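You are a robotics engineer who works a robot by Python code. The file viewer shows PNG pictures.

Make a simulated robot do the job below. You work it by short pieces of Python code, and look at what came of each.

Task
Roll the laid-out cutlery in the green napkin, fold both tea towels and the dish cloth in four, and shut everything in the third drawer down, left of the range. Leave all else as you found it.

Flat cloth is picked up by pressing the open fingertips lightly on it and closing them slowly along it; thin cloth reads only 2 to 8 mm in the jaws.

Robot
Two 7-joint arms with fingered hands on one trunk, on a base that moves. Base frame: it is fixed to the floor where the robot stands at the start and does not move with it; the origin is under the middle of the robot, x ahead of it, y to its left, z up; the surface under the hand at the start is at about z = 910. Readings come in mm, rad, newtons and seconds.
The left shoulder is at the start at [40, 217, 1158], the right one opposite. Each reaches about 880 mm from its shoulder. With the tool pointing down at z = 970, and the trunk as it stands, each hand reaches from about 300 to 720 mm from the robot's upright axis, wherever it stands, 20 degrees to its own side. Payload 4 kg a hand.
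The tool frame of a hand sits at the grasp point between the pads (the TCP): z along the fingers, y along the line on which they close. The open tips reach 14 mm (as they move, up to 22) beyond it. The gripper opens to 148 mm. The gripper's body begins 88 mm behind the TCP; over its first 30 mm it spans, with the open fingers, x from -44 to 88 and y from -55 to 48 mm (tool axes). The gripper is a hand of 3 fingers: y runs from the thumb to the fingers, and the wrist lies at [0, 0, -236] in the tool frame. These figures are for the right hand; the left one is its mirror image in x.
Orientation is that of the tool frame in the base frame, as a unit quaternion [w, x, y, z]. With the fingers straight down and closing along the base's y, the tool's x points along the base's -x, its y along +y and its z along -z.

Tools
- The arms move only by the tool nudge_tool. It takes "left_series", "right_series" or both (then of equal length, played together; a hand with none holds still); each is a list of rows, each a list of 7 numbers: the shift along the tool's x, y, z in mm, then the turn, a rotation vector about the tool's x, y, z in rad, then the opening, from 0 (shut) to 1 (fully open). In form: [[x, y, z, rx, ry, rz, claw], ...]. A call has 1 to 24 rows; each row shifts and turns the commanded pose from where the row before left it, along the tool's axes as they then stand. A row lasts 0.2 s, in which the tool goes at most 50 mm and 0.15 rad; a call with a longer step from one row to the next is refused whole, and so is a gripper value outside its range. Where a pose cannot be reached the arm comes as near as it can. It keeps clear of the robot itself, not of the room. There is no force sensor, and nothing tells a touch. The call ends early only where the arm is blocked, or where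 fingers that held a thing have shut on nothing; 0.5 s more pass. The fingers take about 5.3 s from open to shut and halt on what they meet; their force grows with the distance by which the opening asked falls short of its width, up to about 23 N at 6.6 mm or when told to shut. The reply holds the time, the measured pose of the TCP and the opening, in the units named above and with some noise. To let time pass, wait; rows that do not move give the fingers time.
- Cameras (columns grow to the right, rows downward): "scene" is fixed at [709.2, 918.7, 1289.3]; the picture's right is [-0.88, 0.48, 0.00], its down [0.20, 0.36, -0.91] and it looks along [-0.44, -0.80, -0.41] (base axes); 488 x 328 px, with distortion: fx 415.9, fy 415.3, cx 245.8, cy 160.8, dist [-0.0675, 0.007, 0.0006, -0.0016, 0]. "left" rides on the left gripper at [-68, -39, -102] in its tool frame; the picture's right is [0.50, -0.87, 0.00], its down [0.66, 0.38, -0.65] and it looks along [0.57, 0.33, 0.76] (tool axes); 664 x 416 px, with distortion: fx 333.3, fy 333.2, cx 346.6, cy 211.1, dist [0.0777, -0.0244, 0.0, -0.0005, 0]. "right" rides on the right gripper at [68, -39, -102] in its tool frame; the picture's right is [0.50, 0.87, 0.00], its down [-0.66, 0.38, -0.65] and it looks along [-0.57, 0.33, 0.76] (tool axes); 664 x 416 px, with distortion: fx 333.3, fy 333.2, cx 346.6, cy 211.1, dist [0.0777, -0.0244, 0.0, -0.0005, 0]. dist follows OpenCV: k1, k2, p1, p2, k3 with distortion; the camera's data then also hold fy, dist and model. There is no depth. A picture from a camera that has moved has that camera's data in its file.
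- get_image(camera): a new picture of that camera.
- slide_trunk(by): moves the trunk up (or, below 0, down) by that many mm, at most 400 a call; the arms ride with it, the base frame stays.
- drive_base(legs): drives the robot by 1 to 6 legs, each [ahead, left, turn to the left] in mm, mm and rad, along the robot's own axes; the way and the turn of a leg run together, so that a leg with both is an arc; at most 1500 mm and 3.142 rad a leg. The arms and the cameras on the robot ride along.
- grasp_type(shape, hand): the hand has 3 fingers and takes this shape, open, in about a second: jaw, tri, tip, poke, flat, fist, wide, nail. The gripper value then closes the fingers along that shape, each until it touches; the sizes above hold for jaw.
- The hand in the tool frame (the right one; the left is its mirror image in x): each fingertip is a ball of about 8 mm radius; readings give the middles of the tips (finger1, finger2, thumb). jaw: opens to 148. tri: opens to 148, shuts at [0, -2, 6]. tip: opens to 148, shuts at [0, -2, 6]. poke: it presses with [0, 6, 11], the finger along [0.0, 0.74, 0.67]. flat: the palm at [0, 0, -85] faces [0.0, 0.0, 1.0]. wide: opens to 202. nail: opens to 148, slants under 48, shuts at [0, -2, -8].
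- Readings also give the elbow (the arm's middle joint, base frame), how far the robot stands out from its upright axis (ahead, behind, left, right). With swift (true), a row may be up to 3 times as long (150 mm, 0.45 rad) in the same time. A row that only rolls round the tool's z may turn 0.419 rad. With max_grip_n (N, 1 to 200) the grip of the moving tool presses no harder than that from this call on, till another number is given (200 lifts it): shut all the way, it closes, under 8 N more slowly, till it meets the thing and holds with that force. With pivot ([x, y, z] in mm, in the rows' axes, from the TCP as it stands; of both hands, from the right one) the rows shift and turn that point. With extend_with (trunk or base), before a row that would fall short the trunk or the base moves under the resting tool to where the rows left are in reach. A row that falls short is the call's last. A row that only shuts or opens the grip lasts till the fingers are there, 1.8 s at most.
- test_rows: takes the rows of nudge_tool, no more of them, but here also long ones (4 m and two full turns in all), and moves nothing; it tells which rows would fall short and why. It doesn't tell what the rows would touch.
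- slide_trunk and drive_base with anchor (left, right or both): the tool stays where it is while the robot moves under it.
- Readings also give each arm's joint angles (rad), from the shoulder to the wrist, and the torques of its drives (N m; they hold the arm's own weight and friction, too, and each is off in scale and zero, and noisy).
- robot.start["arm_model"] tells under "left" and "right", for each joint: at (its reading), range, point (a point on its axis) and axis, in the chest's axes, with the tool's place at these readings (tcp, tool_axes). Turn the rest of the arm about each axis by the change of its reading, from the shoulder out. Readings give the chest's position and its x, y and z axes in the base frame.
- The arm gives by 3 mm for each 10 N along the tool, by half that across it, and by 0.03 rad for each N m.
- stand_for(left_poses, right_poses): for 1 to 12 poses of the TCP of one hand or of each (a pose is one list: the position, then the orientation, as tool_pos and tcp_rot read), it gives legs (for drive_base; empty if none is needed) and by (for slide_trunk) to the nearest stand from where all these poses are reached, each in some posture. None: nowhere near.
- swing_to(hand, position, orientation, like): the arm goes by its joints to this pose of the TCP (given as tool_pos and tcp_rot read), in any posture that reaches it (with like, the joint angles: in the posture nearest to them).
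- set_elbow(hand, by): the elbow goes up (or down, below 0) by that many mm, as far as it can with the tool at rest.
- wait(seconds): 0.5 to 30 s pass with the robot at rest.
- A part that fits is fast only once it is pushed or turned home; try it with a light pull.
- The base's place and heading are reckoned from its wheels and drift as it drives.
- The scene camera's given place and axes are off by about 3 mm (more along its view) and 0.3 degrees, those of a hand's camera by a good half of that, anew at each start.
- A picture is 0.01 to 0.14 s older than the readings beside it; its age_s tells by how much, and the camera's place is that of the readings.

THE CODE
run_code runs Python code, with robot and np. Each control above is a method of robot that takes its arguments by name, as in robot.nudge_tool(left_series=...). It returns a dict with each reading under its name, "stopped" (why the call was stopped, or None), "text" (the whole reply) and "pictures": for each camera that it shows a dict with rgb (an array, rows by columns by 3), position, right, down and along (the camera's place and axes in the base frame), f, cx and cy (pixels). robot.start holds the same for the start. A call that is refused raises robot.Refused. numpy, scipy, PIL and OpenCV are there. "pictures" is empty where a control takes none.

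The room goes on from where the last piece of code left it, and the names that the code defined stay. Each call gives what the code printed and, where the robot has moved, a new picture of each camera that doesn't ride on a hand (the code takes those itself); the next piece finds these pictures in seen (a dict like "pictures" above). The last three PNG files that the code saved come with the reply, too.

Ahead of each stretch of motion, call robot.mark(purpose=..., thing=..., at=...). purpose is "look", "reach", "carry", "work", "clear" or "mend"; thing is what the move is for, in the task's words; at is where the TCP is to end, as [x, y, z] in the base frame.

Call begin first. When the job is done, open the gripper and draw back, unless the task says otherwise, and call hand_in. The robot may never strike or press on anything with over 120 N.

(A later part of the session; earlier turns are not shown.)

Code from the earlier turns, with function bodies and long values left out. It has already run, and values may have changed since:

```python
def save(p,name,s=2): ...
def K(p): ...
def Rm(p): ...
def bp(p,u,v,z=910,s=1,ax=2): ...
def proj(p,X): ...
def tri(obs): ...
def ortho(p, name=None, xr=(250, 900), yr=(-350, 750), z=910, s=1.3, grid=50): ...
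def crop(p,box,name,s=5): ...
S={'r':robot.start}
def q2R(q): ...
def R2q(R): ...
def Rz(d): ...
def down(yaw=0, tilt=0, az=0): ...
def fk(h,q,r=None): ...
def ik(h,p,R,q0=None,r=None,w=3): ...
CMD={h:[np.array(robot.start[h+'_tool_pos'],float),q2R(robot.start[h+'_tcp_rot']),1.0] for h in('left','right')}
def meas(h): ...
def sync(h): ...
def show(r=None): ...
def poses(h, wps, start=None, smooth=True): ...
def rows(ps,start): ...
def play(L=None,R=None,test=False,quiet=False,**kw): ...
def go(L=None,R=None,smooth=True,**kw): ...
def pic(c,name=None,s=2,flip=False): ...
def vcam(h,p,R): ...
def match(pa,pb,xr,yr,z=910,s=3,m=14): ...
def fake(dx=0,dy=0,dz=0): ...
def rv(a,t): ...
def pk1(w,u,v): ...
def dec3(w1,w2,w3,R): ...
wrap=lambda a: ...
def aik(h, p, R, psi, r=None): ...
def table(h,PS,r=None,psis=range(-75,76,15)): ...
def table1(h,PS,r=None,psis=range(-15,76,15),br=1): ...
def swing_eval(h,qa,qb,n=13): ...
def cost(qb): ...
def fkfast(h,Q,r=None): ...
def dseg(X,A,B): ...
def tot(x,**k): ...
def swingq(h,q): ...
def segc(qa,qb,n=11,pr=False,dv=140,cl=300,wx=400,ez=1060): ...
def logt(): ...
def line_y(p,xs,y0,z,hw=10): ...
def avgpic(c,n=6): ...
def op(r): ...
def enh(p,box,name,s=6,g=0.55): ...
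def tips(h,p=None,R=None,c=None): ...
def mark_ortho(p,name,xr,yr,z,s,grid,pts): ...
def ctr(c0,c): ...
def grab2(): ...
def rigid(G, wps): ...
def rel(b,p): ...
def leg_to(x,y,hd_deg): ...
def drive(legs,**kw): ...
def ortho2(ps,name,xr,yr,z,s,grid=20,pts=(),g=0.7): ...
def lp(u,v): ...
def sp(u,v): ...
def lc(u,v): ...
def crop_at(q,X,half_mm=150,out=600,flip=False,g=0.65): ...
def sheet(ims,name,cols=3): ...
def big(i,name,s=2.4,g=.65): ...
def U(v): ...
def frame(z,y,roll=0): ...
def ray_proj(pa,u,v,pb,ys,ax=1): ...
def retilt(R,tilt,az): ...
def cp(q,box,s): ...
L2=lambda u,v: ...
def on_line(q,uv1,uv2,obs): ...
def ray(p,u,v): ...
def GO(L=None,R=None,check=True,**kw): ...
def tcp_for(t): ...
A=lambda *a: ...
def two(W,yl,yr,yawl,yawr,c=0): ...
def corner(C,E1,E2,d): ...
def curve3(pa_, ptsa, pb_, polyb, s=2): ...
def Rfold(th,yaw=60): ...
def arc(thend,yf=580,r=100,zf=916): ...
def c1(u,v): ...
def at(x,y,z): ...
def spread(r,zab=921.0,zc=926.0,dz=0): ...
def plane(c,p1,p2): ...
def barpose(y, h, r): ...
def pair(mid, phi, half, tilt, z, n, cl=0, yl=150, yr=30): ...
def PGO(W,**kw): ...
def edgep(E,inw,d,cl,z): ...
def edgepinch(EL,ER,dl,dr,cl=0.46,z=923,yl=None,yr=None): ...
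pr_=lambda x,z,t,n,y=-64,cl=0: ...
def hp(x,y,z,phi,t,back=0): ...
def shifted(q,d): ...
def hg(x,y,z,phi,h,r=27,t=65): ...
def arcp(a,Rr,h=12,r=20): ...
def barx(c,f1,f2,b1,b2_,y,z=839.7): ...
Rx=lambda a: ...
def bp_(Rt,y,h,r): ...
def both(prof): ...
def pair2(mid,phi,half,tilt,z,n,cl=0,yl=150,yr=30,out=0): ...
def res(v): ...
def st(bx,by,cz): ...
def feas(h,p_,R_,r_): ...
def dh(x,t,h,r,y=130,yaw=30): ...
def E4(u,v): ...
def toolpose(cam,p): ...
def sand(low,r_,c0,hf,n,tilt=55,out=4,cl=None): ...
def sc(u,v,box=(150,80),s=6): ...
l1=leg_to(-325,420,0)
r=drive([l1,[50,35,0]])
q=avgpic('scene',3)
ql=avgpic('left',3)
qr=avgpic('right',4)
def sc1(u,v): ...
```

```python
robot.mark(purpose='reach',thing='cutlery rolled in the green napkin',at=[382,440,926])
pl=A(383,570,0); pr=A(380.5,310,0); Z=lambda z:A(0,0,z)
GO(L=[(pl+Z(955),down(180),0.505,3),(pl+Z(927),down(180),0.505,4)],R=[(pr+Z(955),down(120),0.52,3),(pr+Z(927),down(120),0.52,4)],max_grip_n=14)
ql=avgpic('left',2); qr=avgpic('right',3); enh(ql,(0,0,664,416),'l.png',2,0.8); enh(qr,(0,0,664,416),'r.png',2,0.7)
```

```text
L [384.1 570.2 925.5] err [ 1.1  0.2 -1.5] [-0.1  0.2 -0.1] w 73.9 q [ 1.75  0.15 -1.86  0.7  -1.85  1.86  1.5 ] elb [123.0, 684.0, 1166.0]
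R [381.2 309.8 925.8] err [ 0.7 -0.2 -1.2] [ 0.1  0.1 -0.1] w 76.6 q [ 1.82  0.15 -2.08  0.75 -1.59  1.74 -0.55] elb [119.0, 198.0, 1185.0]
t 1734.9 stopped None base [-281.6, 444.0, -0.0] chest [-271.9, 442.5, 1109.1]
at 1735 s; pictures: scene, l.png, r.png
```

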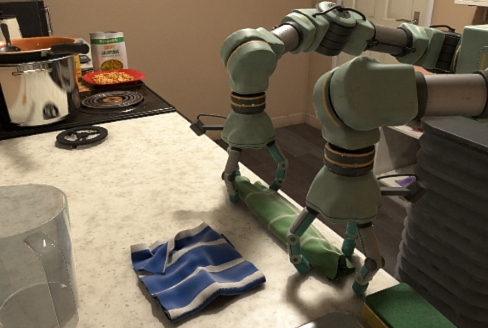

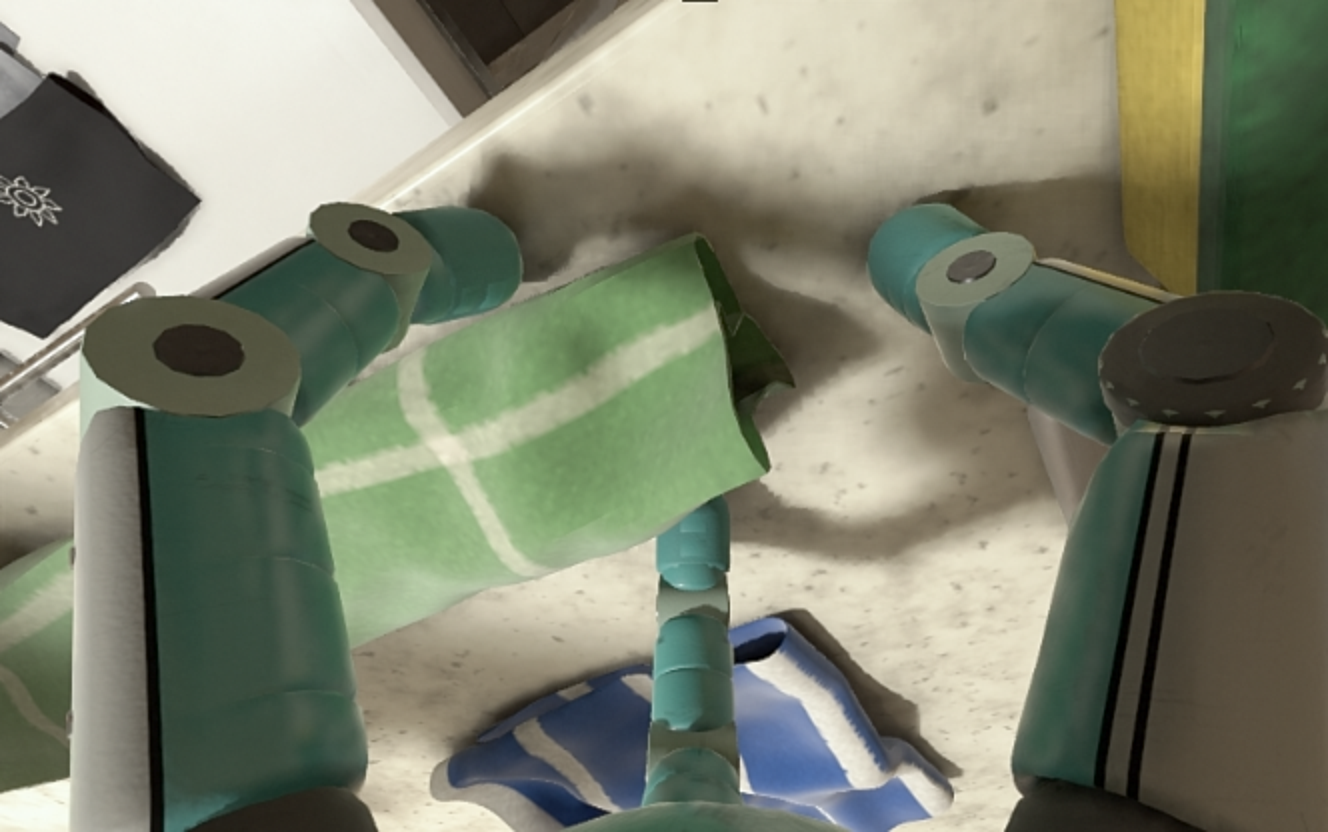

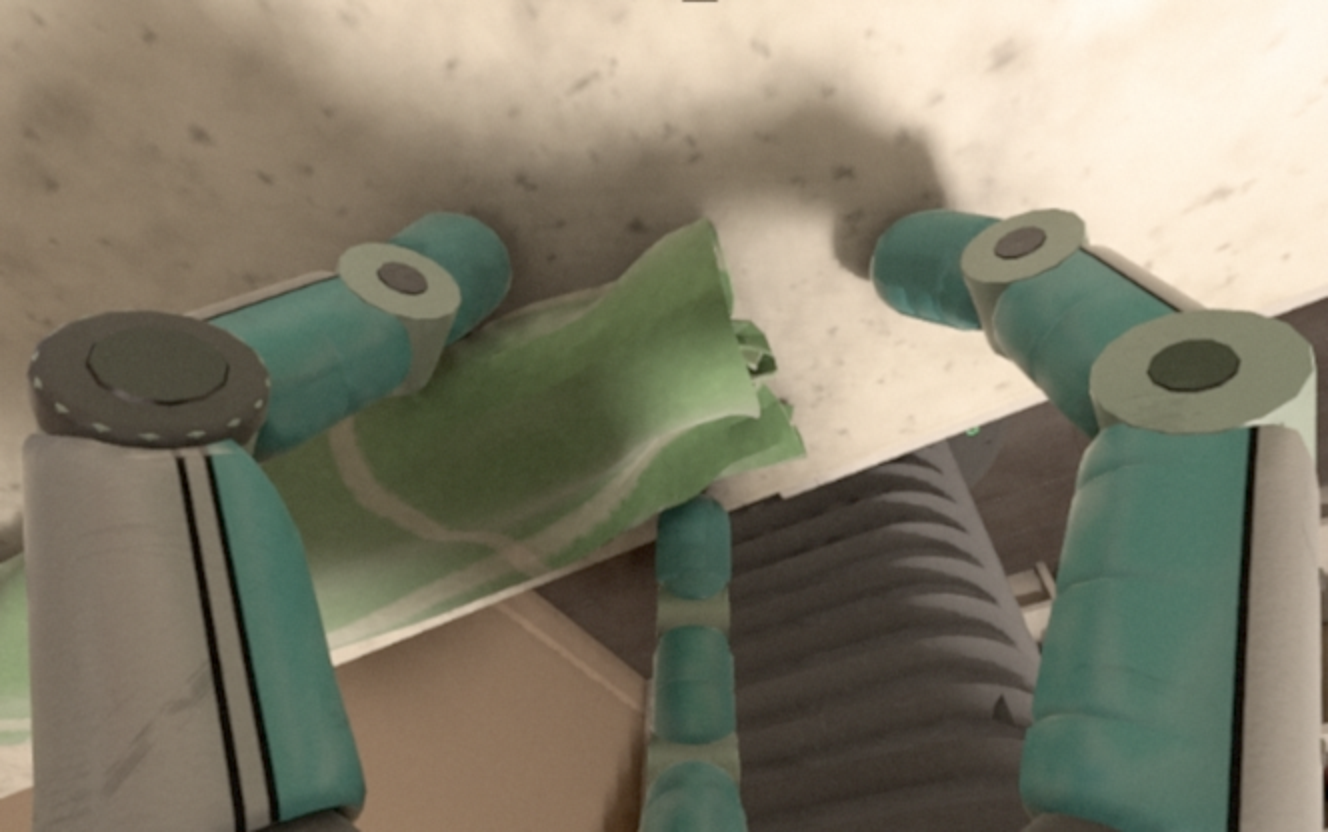

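```python
pl=A(383,572,0)
GO(L=[(pl+Z(926.5),None,0.0,14),(None,None,0,3)],R=[(pr+Z(926.5),None,0.0,14),(None,None,0,3)],max_grip_n=15)
robot.mark(purpose='carry',thing='cutlery rolled in the green napkin',at=[382,440,960])
GO(L=[(pl+A(0,1,935),None,0,2),(pl+A(-1,2,960),None,0,3)],R=[(pr+A(0,-1,935),None,0,2),(pr+A(-1,-2,960),None,0,3)],max_grip_n=16)
q=avgpic('scene',3); ql=avgpic('left',2); qr=avgpic('right',3); enh(ql,(0,0,664,416),'l.png',2,0.8); enh(qr,(0,0,664,416),'r.png',2,0.7); enh(q,(200,130,400,300),'s.png',6,0.7)
```

```text
L [383.5 572.  925. ] err [ 0.5  0.  -1.5] [-0.1  0.2 -0.1] w 16.1 q [ 1.75  0.15 -1.86  0.71 -1.85  1.86  1.5 ] elb [123.0, 686.0, 1166.0]
R [381.4 310.6 926.4] err [ 0.9  0.6 -0.1] [ 0.1  0.1 -0.1] w 15.1 q [ 1.82  0.15 -2.08  0.74 -1.59  1.74 -0.55] elb [119.0, 199.0, 1185.0]
t 1741.5 stopped None base [-281.6, 444.0, -0.0] chest [-272.0, 442.5, 1109.1]
L [382.6 574.7 959.3] err [ 0.6  0.7 -0.7] [-0.1  0.3 -0.1] w 13.0 q [ 1.8   0.14 -1.88  0.68 -1.84  1.93  1.45] elb [119.0, 683.0, 1186.0]
R [380.9 308.7 958.9] err [ 1.4  0.7 -1.1] [ 0.1  0.1 -0. ] w 14.9 q [ 1.87  0.14 -2.09  0.71 -1.59  1.81 -0.61] elb [116.0, 202.0, 1203.0]
t 1744.2 stopped None base [-281.6, 444.0, -0.0] chest [-271.6, 442.5, 1109.1]
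at 1745 s; pictures: scene, l.png, r.png, s.png
```

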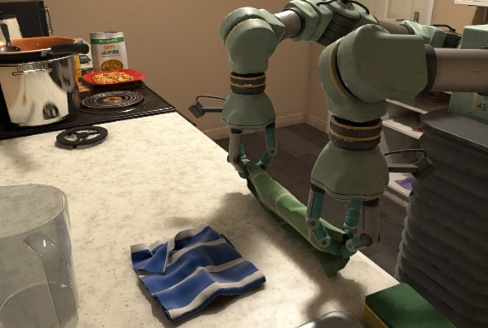

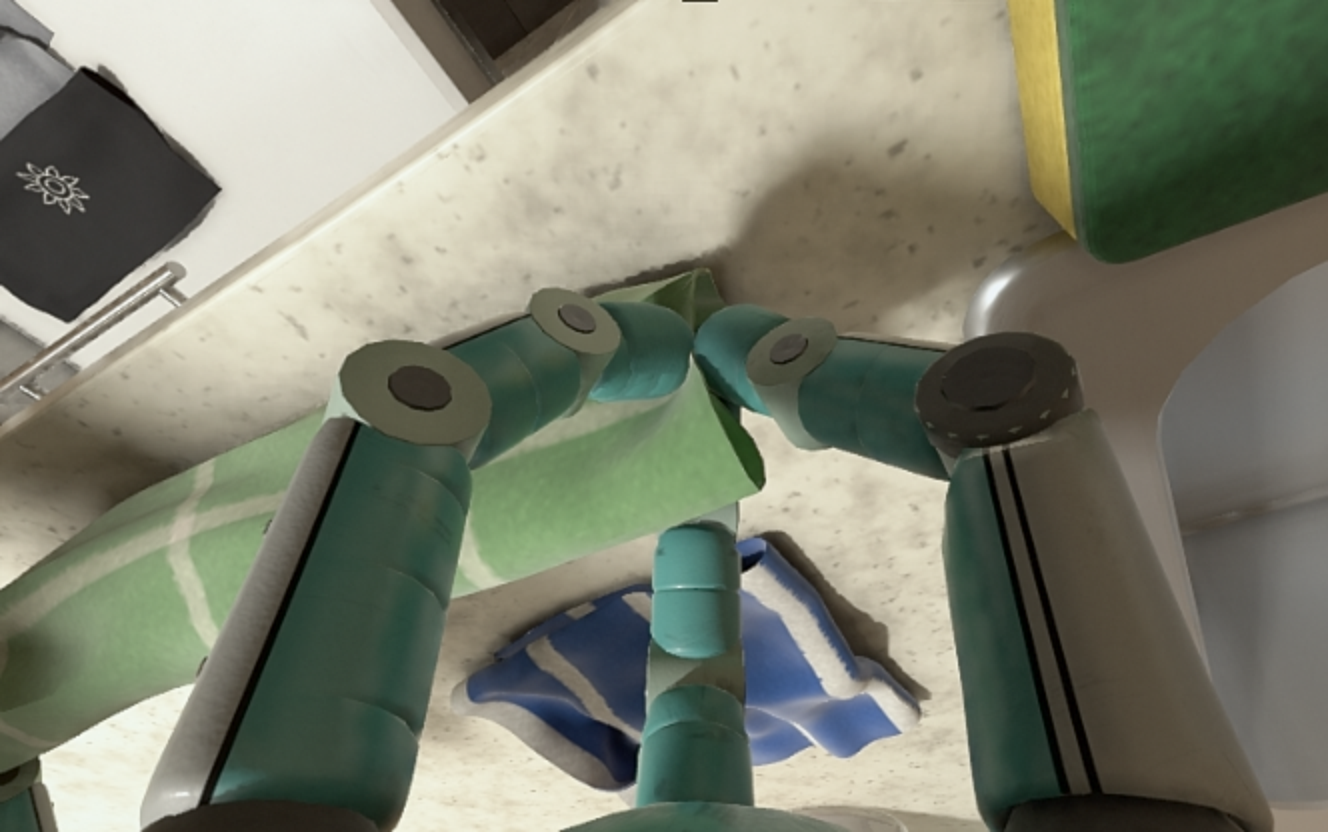

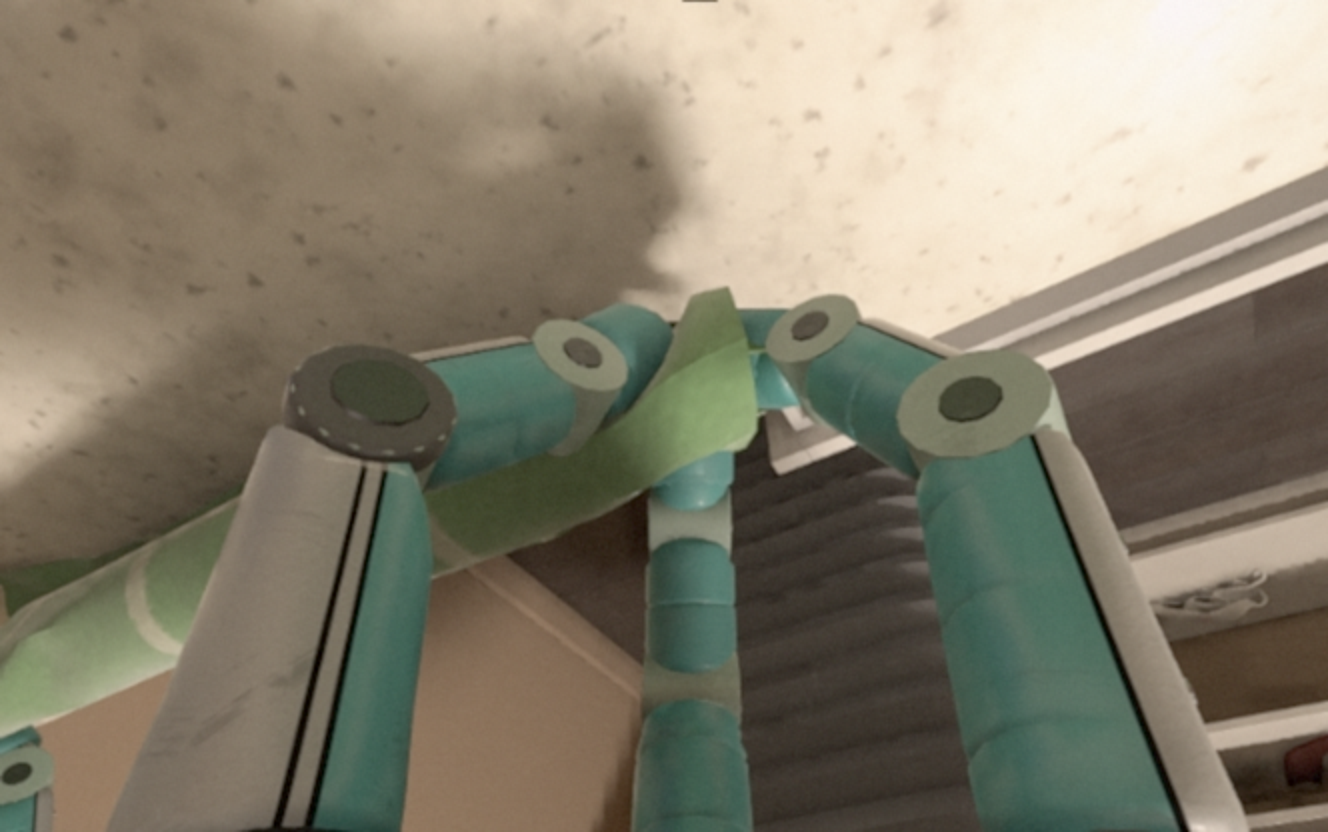

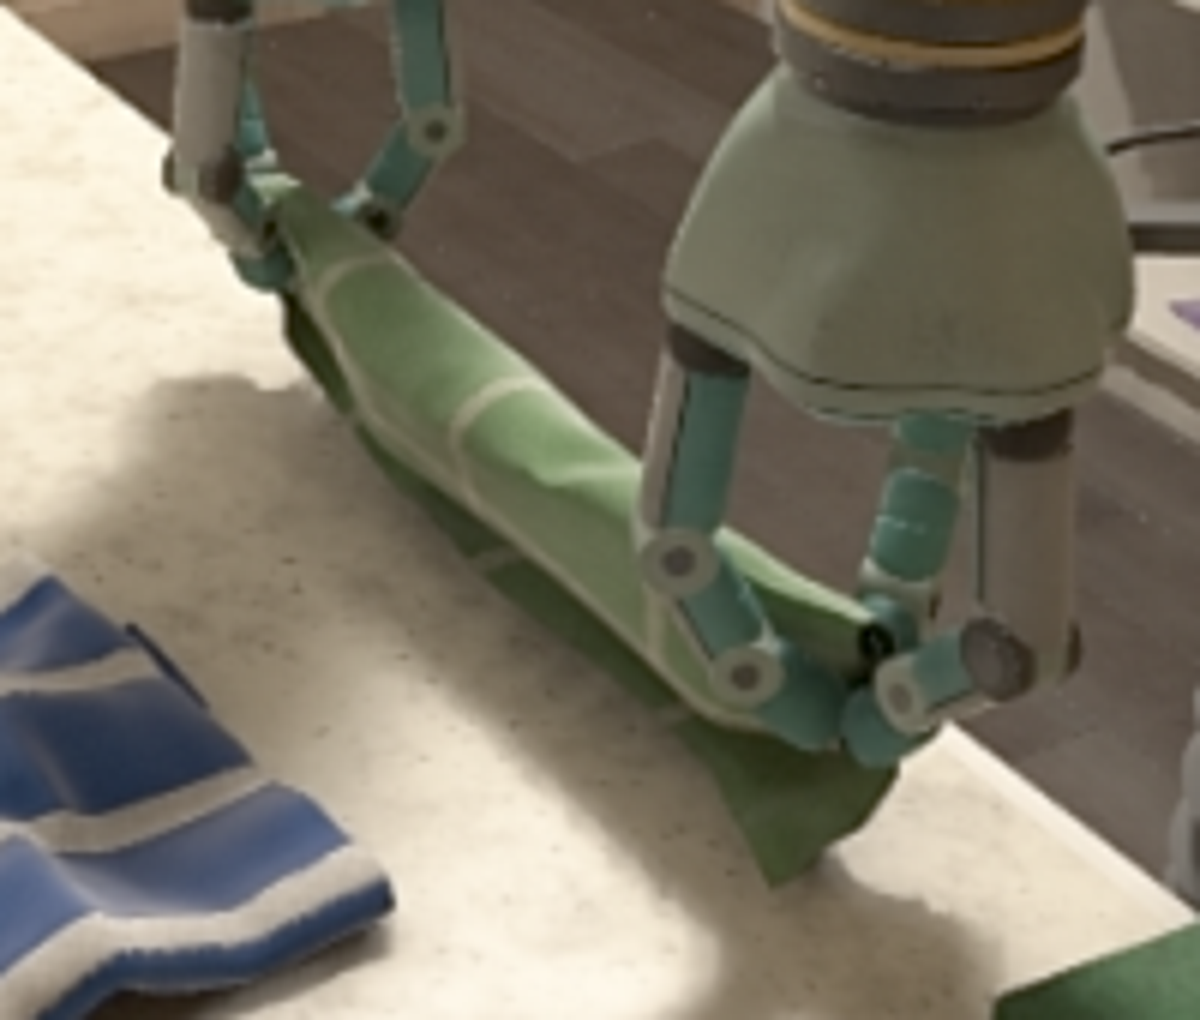

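```python
GO(L=[(pl+A(-12,2,1008),None,0,5)],R=[(pr+A(-10,-2,1008),None,0,5)],max_grip_n=17)
q=avgpic('scene',3); ql=avgpic('left',2); qr=avgpic('right',3); enh(ql,(0,0,664,416),'l.png',2,0.8); enh(qr,(0,0,664,416),'r.png',2,0.7); enh(q,(200,110,400,280),'s.png',6,0.7)
print(S['r']['left_fingertips'],S['r']['right_fingertips'])
```

```text
L [ 371.8  574.4 1007.4] err [ 0.8  0.4 -0.6] [-0.1  0.2 -0.1] w 11.3 q [ 1.89  0.15 -1.89  0.7  -1.83  2.01  1.42] elb [111.0, 687.0, 1216.0]
R [ 371.1  308.3 1007.4] err [ 0.6  0.3 -0.6] [ 0.1  0.1 -0.1] w 14.2 q [ 1.95  0.14 -2.1   0.73 -1.59  1.9  -0.65] elb [106.0, 201.0, 1232.0]
t 1746.9 stopped None base [-281.6, 444.0, -0.0] chest [-271.8, 442.4, 1109.1]
[[-7.9, 4.0, 3.0], [7.1, 3.2, 4.8], [0.2, -9.7, 2.8]] [[8.7, 4.4, 3.0], [-8.0, 4.6, 3.4], [0.6, -12.6, 3.7]]
at 1747 s; pictures: scene, l.png, r.png, s.png
```

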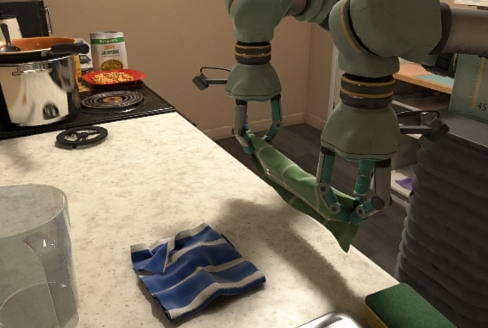

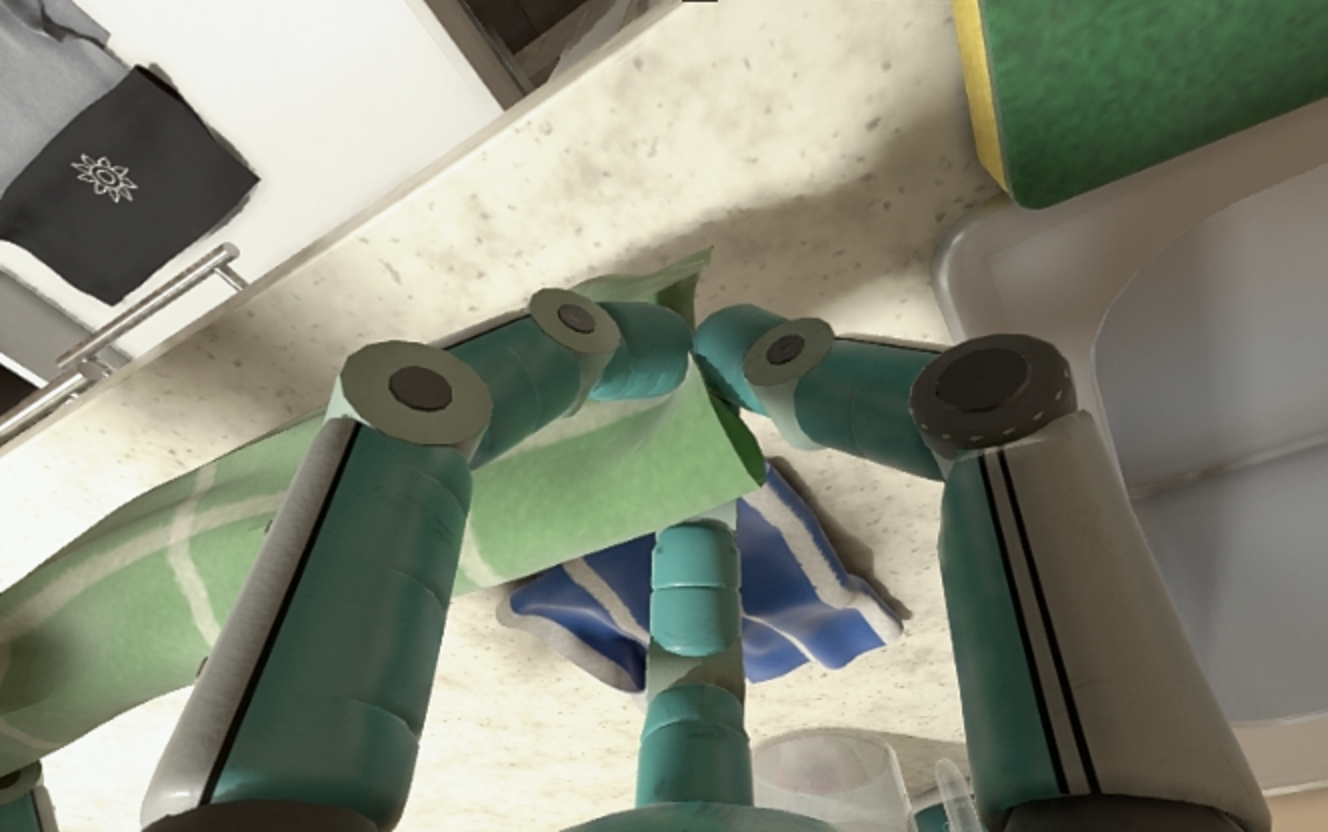

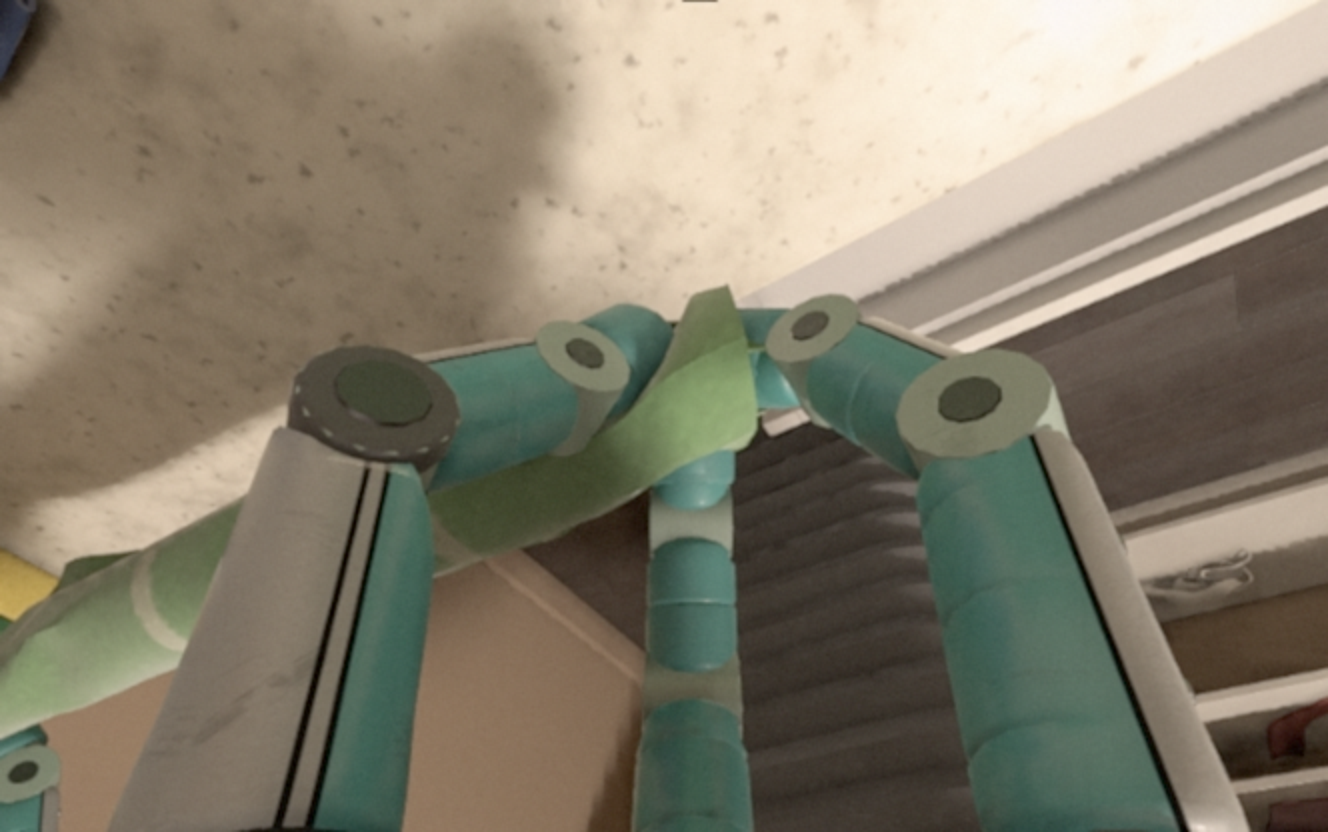

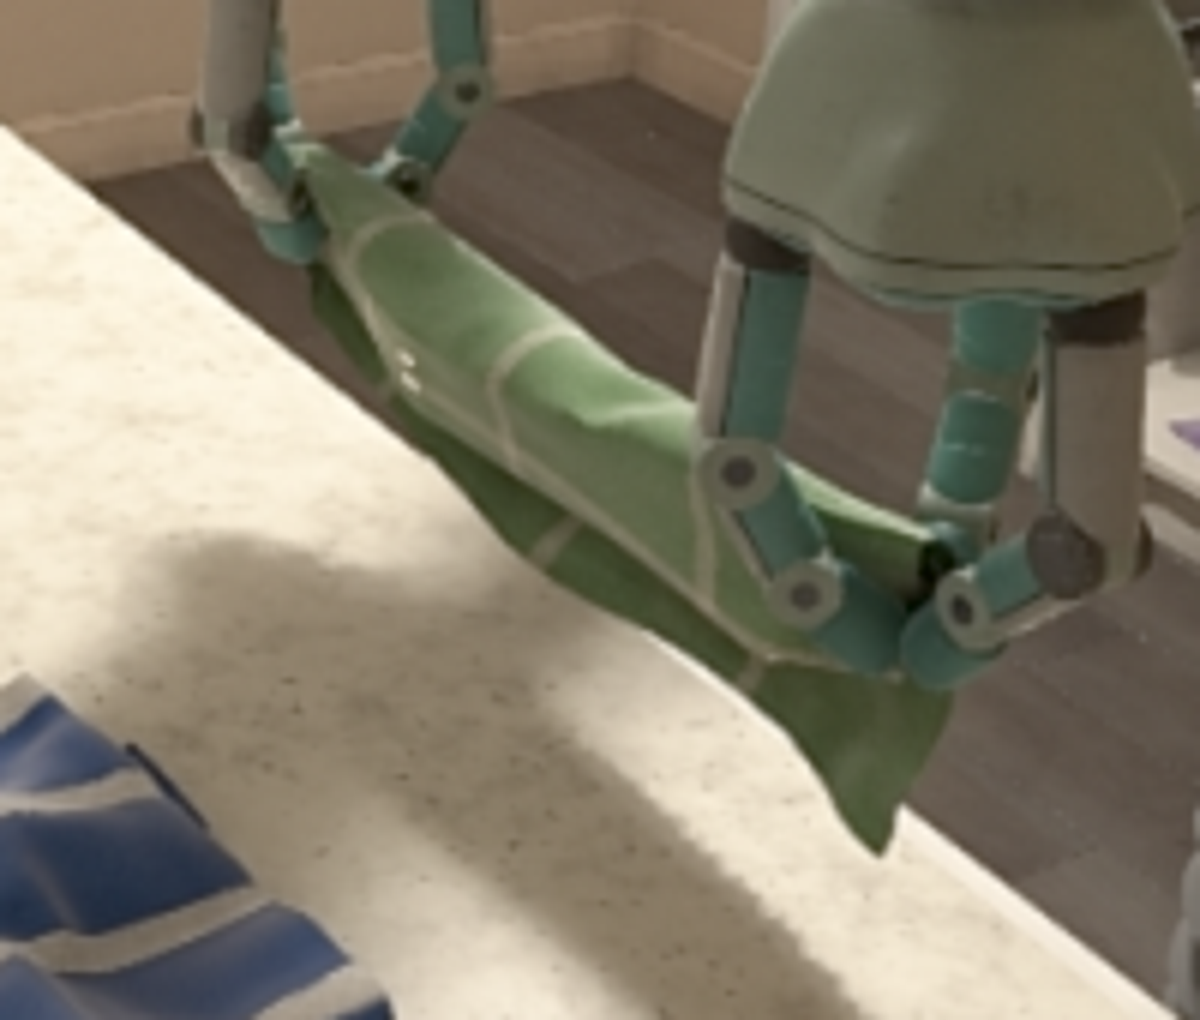

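```python
q0=q
q=avgpic('scene',6); enh(q,(240,130,320,200),'s.png',14,0.75); enh(q0,(240,130,320,200),'s0.png',14,0.75)
qr=avgpic('right',3); enh(qr,(0,150,400,416),'r.png',3,0.6)
```

```text
at 1747 s; pictures: s.png, s0.png, r.png
```

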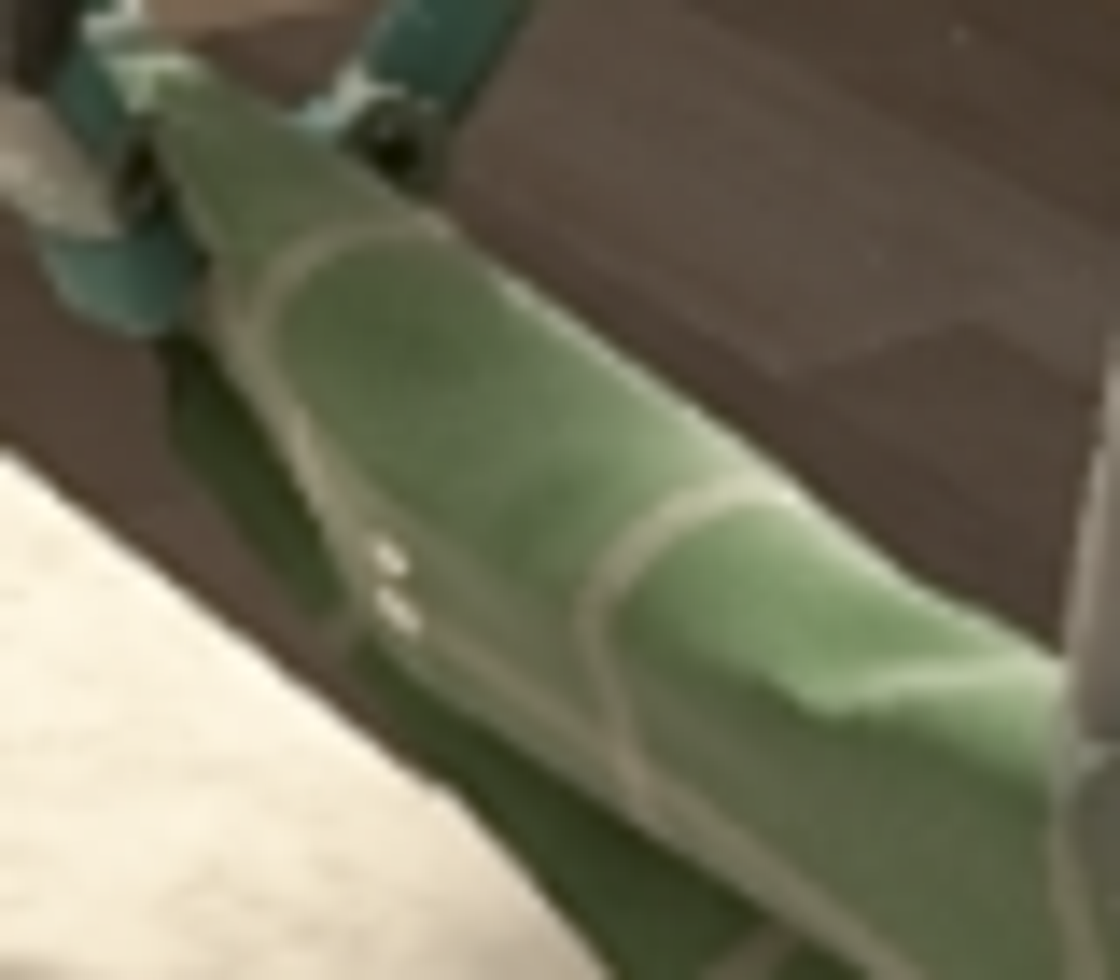

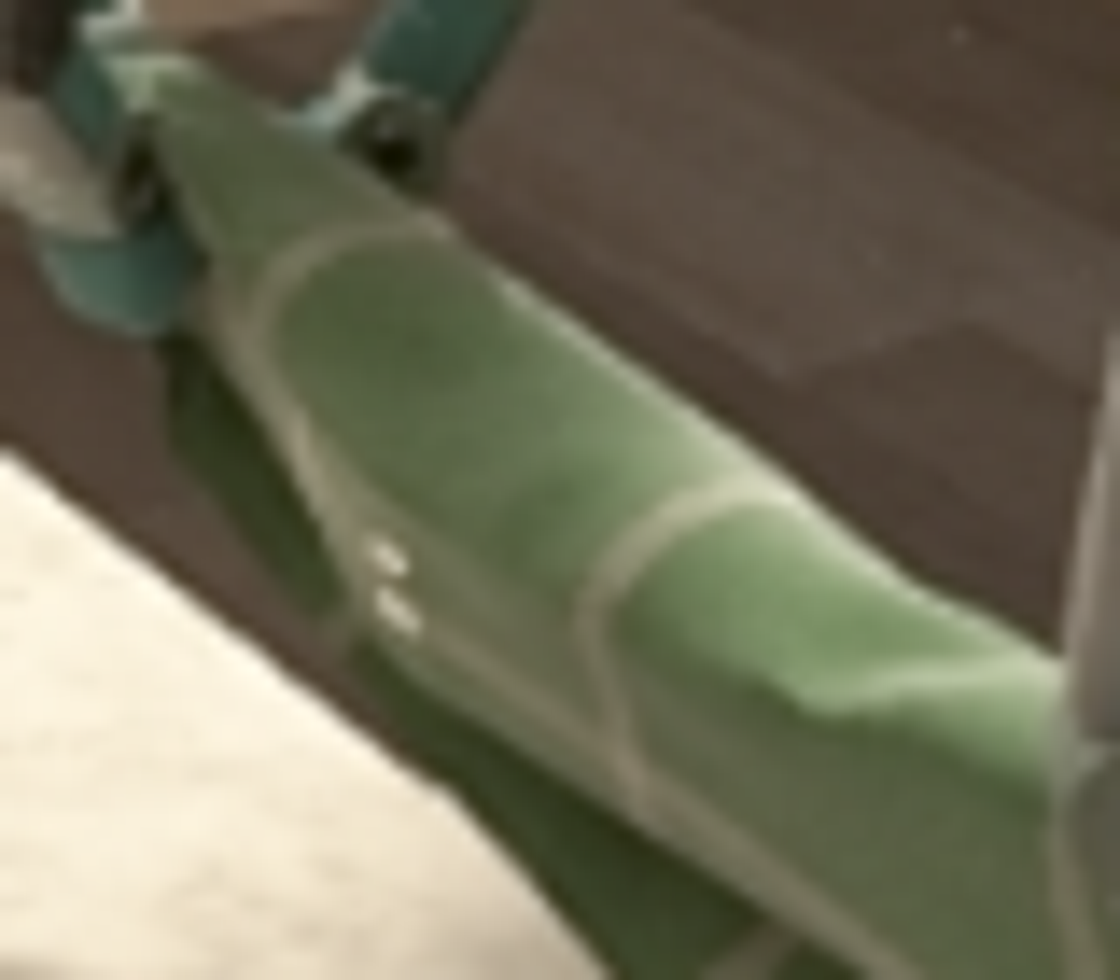

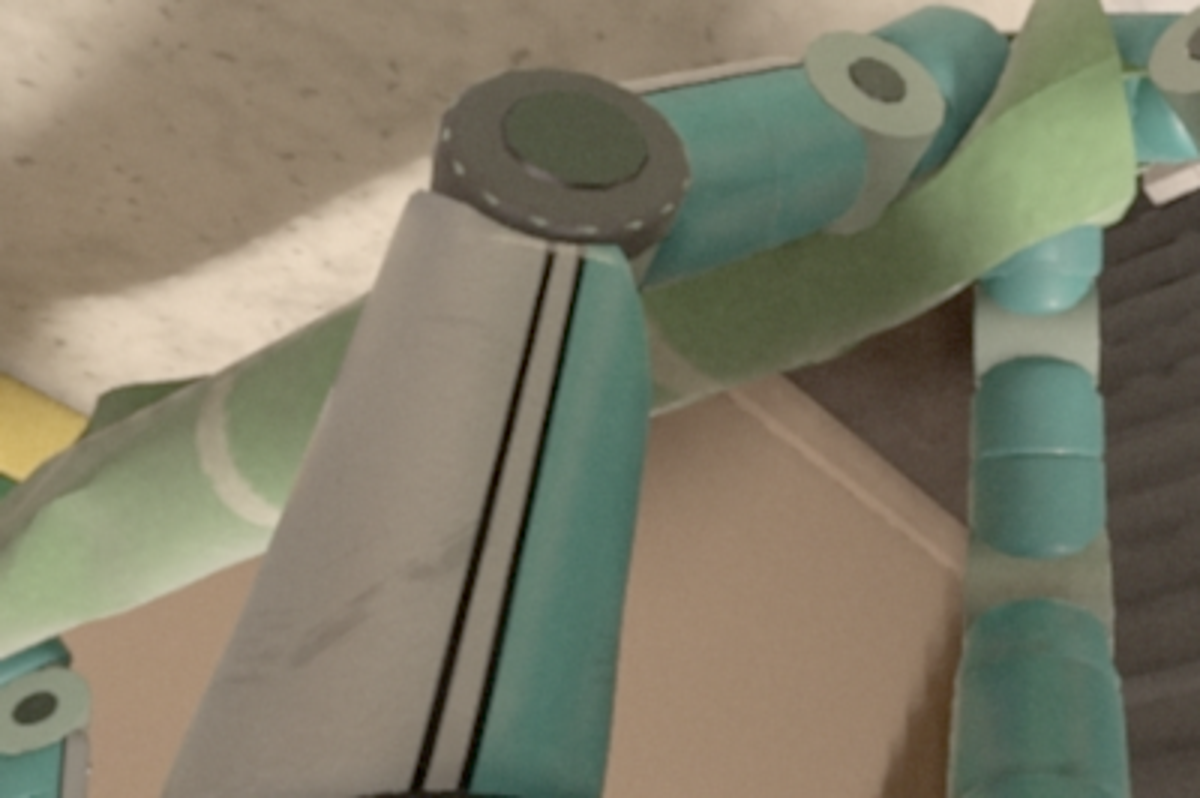

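```python
r=robot.wait(seconds=3); S['r']=r; show()
q=avgpic('scene',4); enh(q,(240,130,320,200),'s.png',14,0.75)
d=np.abs(np.asarray(q['rgb'],float)-np.asarray(q0['rgb'],float))[130:260,230:380].max(2); print(d.max(),(d>25).sum())
```

```text
L [ 371.6  574.4 1007.1] err [ 0.6  0.4 -0.9] [-0.1  0.3 -0.1] w 11.3 q [ 1.89  0.15 -1.89  0.7  -1.83  2.01  1.42] elb [111.0, 687.0, 1216.0]
R [ 371.2  308.4 1007.3] err [ 0.7  0.4 -0.7] [ 0.1  0.1 -0.1] w 14.2 q [ 1.95  0.14 -2.1   0.72 -1.59  1.9  -0.65] elb [106.0, 201.0, 1232.0]
t 1750.4 stopped None base [-281.6, 444.0, -0.0] chest [-271.7, 442.5, 1109.1]
39.0 11
at 1750 s; pictures: scene, s.png
```

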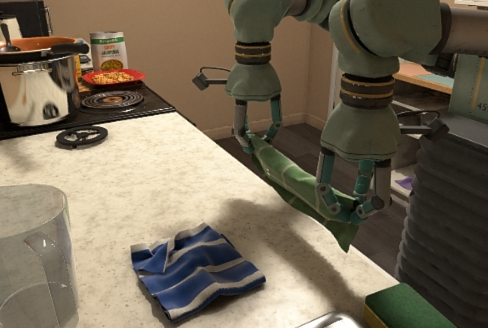

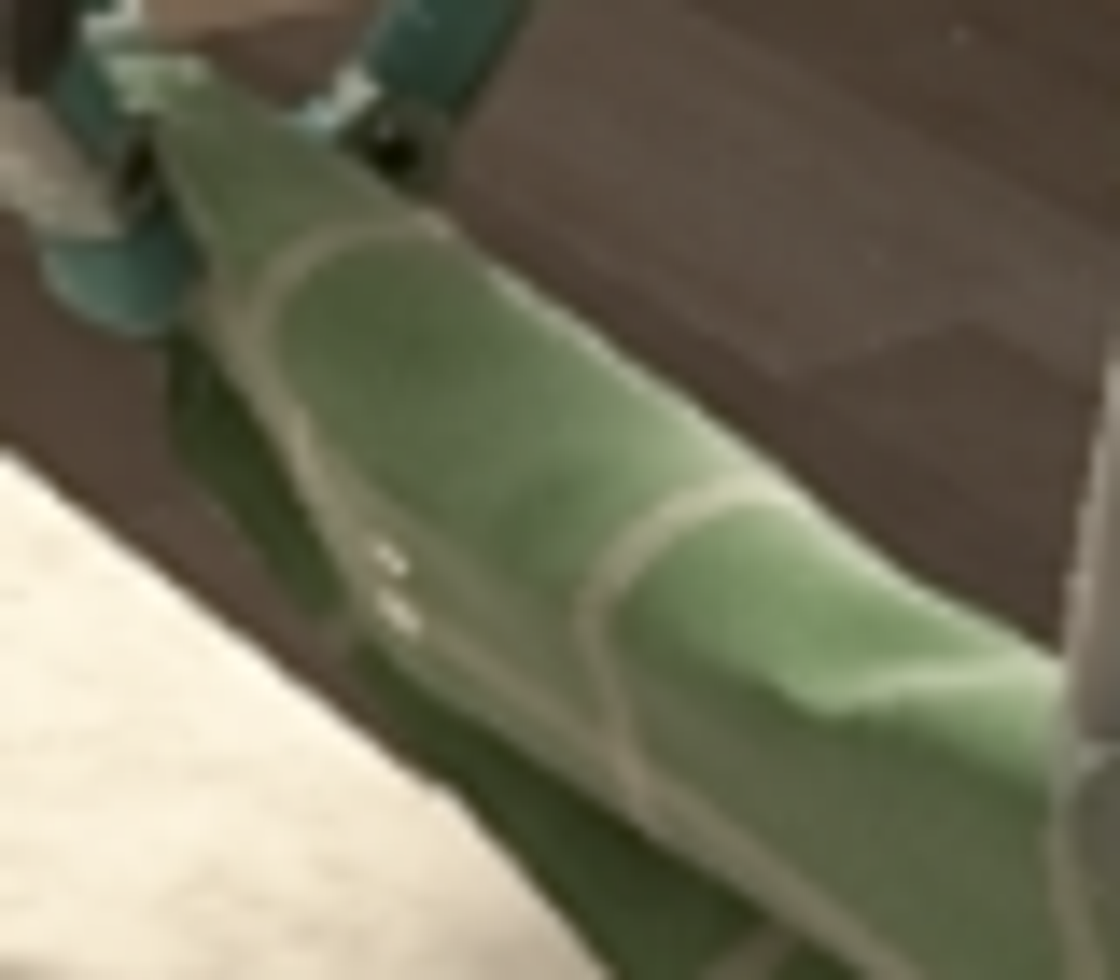

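```python
print('tail',tri([(ql,712,247,2),(q,200+880/6,110+855/6,1)]))
robot.mark(purpose='carry',thing='cutlery rolled in the green napkin',at=[92,67,503])
r=drive([leg_to(-362,100,0)]); print(r.get('cut short'))
CMD['left'][2]=CMD['right'][2]=0
hfr=np.linalg.norm((CMD['left'][0]-CMD['right'][0])[:2])/2; print(hfr)
def pv(x,yc,z,n,cl=0,tl=0,h=None):
    h=hfr if h is None else h
    return (A(x,yc+h,z),down(180,tl,0),cl,n),(A(x,yc-h,z),down(120,tl,0),cl,n)
q=avgpic('scene',2); enh(q,(180,70,340,190),'s.png',7,0.7)
```

```text
tail (array([372.13, 582.68, 948.47]), [4.7, 4.7])
L [ 291.1  229.2 1006.8] err [0. 0. 0.] [0. 0. 0.] w 11.0 q [ 1.89  0.15 -1.89  0.71 -1.83  2.01  1.42] elb [31.0, 343.0, 1216.0]
R [ 291.1  -36.5 1006.5] err [0. 0. 0.] [0. 0. 0.] w 14.2 q [ 1.95  0.14 -2.1   0.72 -1.59  1.9  -0.65] elb [26.0, -143.0, 1231.0]
t 1774.5 stopped None base [-358.9, 100.1, 0.006] chest [-351.8, 98.1, 1109.1]
None
132.85
at 1775 s; pictures: scene, s.png
```

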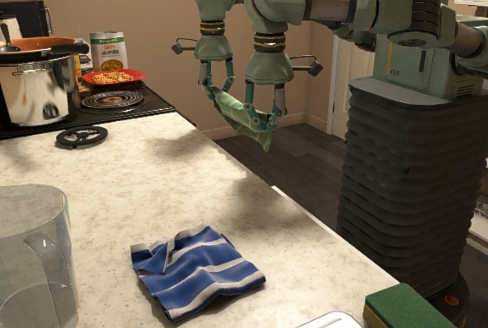

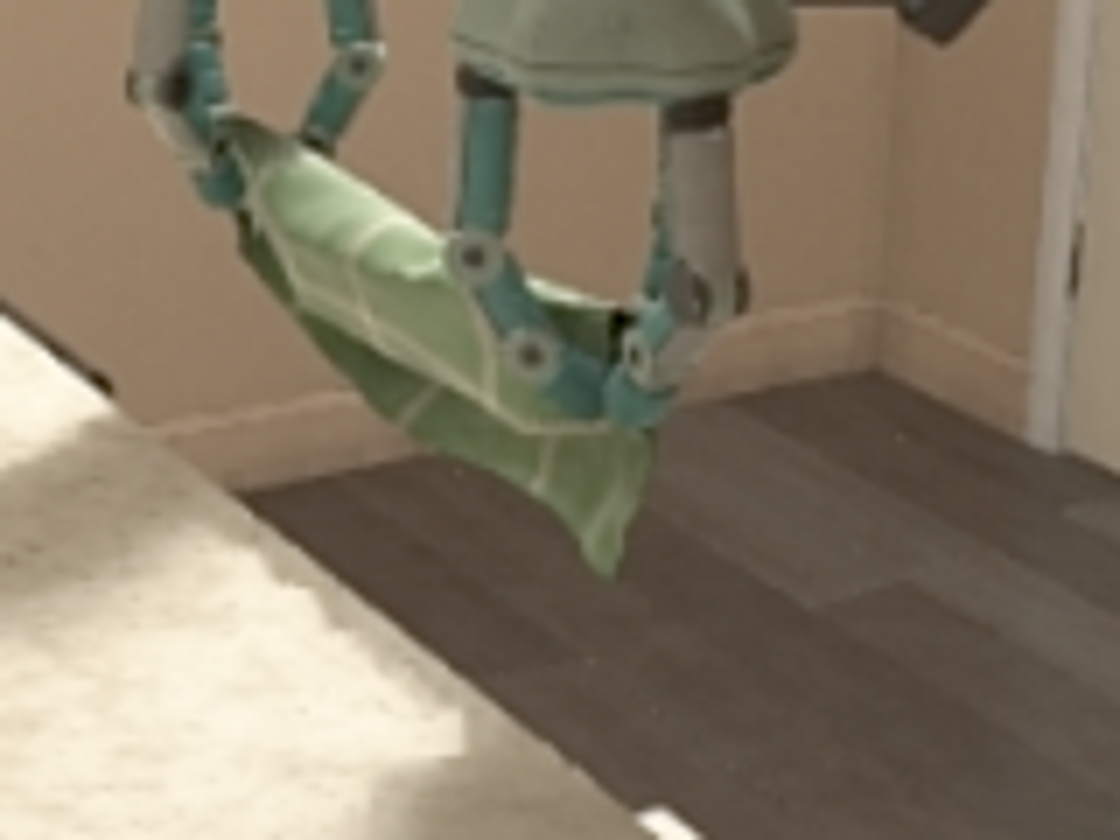

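```python
PGO([pv(215,85,930,4),pv(150,70,760,6),pv(128,68,630,5)],max_grip_n=17)
ql=avgpic('left',2); qr=avgpic('right',3); enh(ql,(0,0,664,416),'l.png',2,0.8); enh(qr,(0,0,664,416),'r.png',2,0.7)
ortho2([ql,qr],'o.png',(-20,340),(-170,300),488,1.6,g=0.7)
```

```text
L [127.4 201.3 629.2] err [-0.6   0.45 -0.8 ] [ 0.1  0.1 -0.1] w 11.0 q [ 1.24  0.39 -1.85  1.49 -2.26  1.36  2.4 ] elb [9.0, 426.0, 988.0]
R [126.1 -64.5 629.6] err [-1.9   0.35 -0.4 ] [ 0.1  0.1 -0.3] w 14.2 q [ 1.39  0.47 -2.12  1.55 -2.06  1.11  0.36] elb [11.0, -260.0, 1035.0]
t 1778.1 stopped None base [-358.9, 100.2, 0.006] chest [-353.0, 98.4, 1109.1]
at 1779 s; pictures: scene, l.png, r.png, o.png
```

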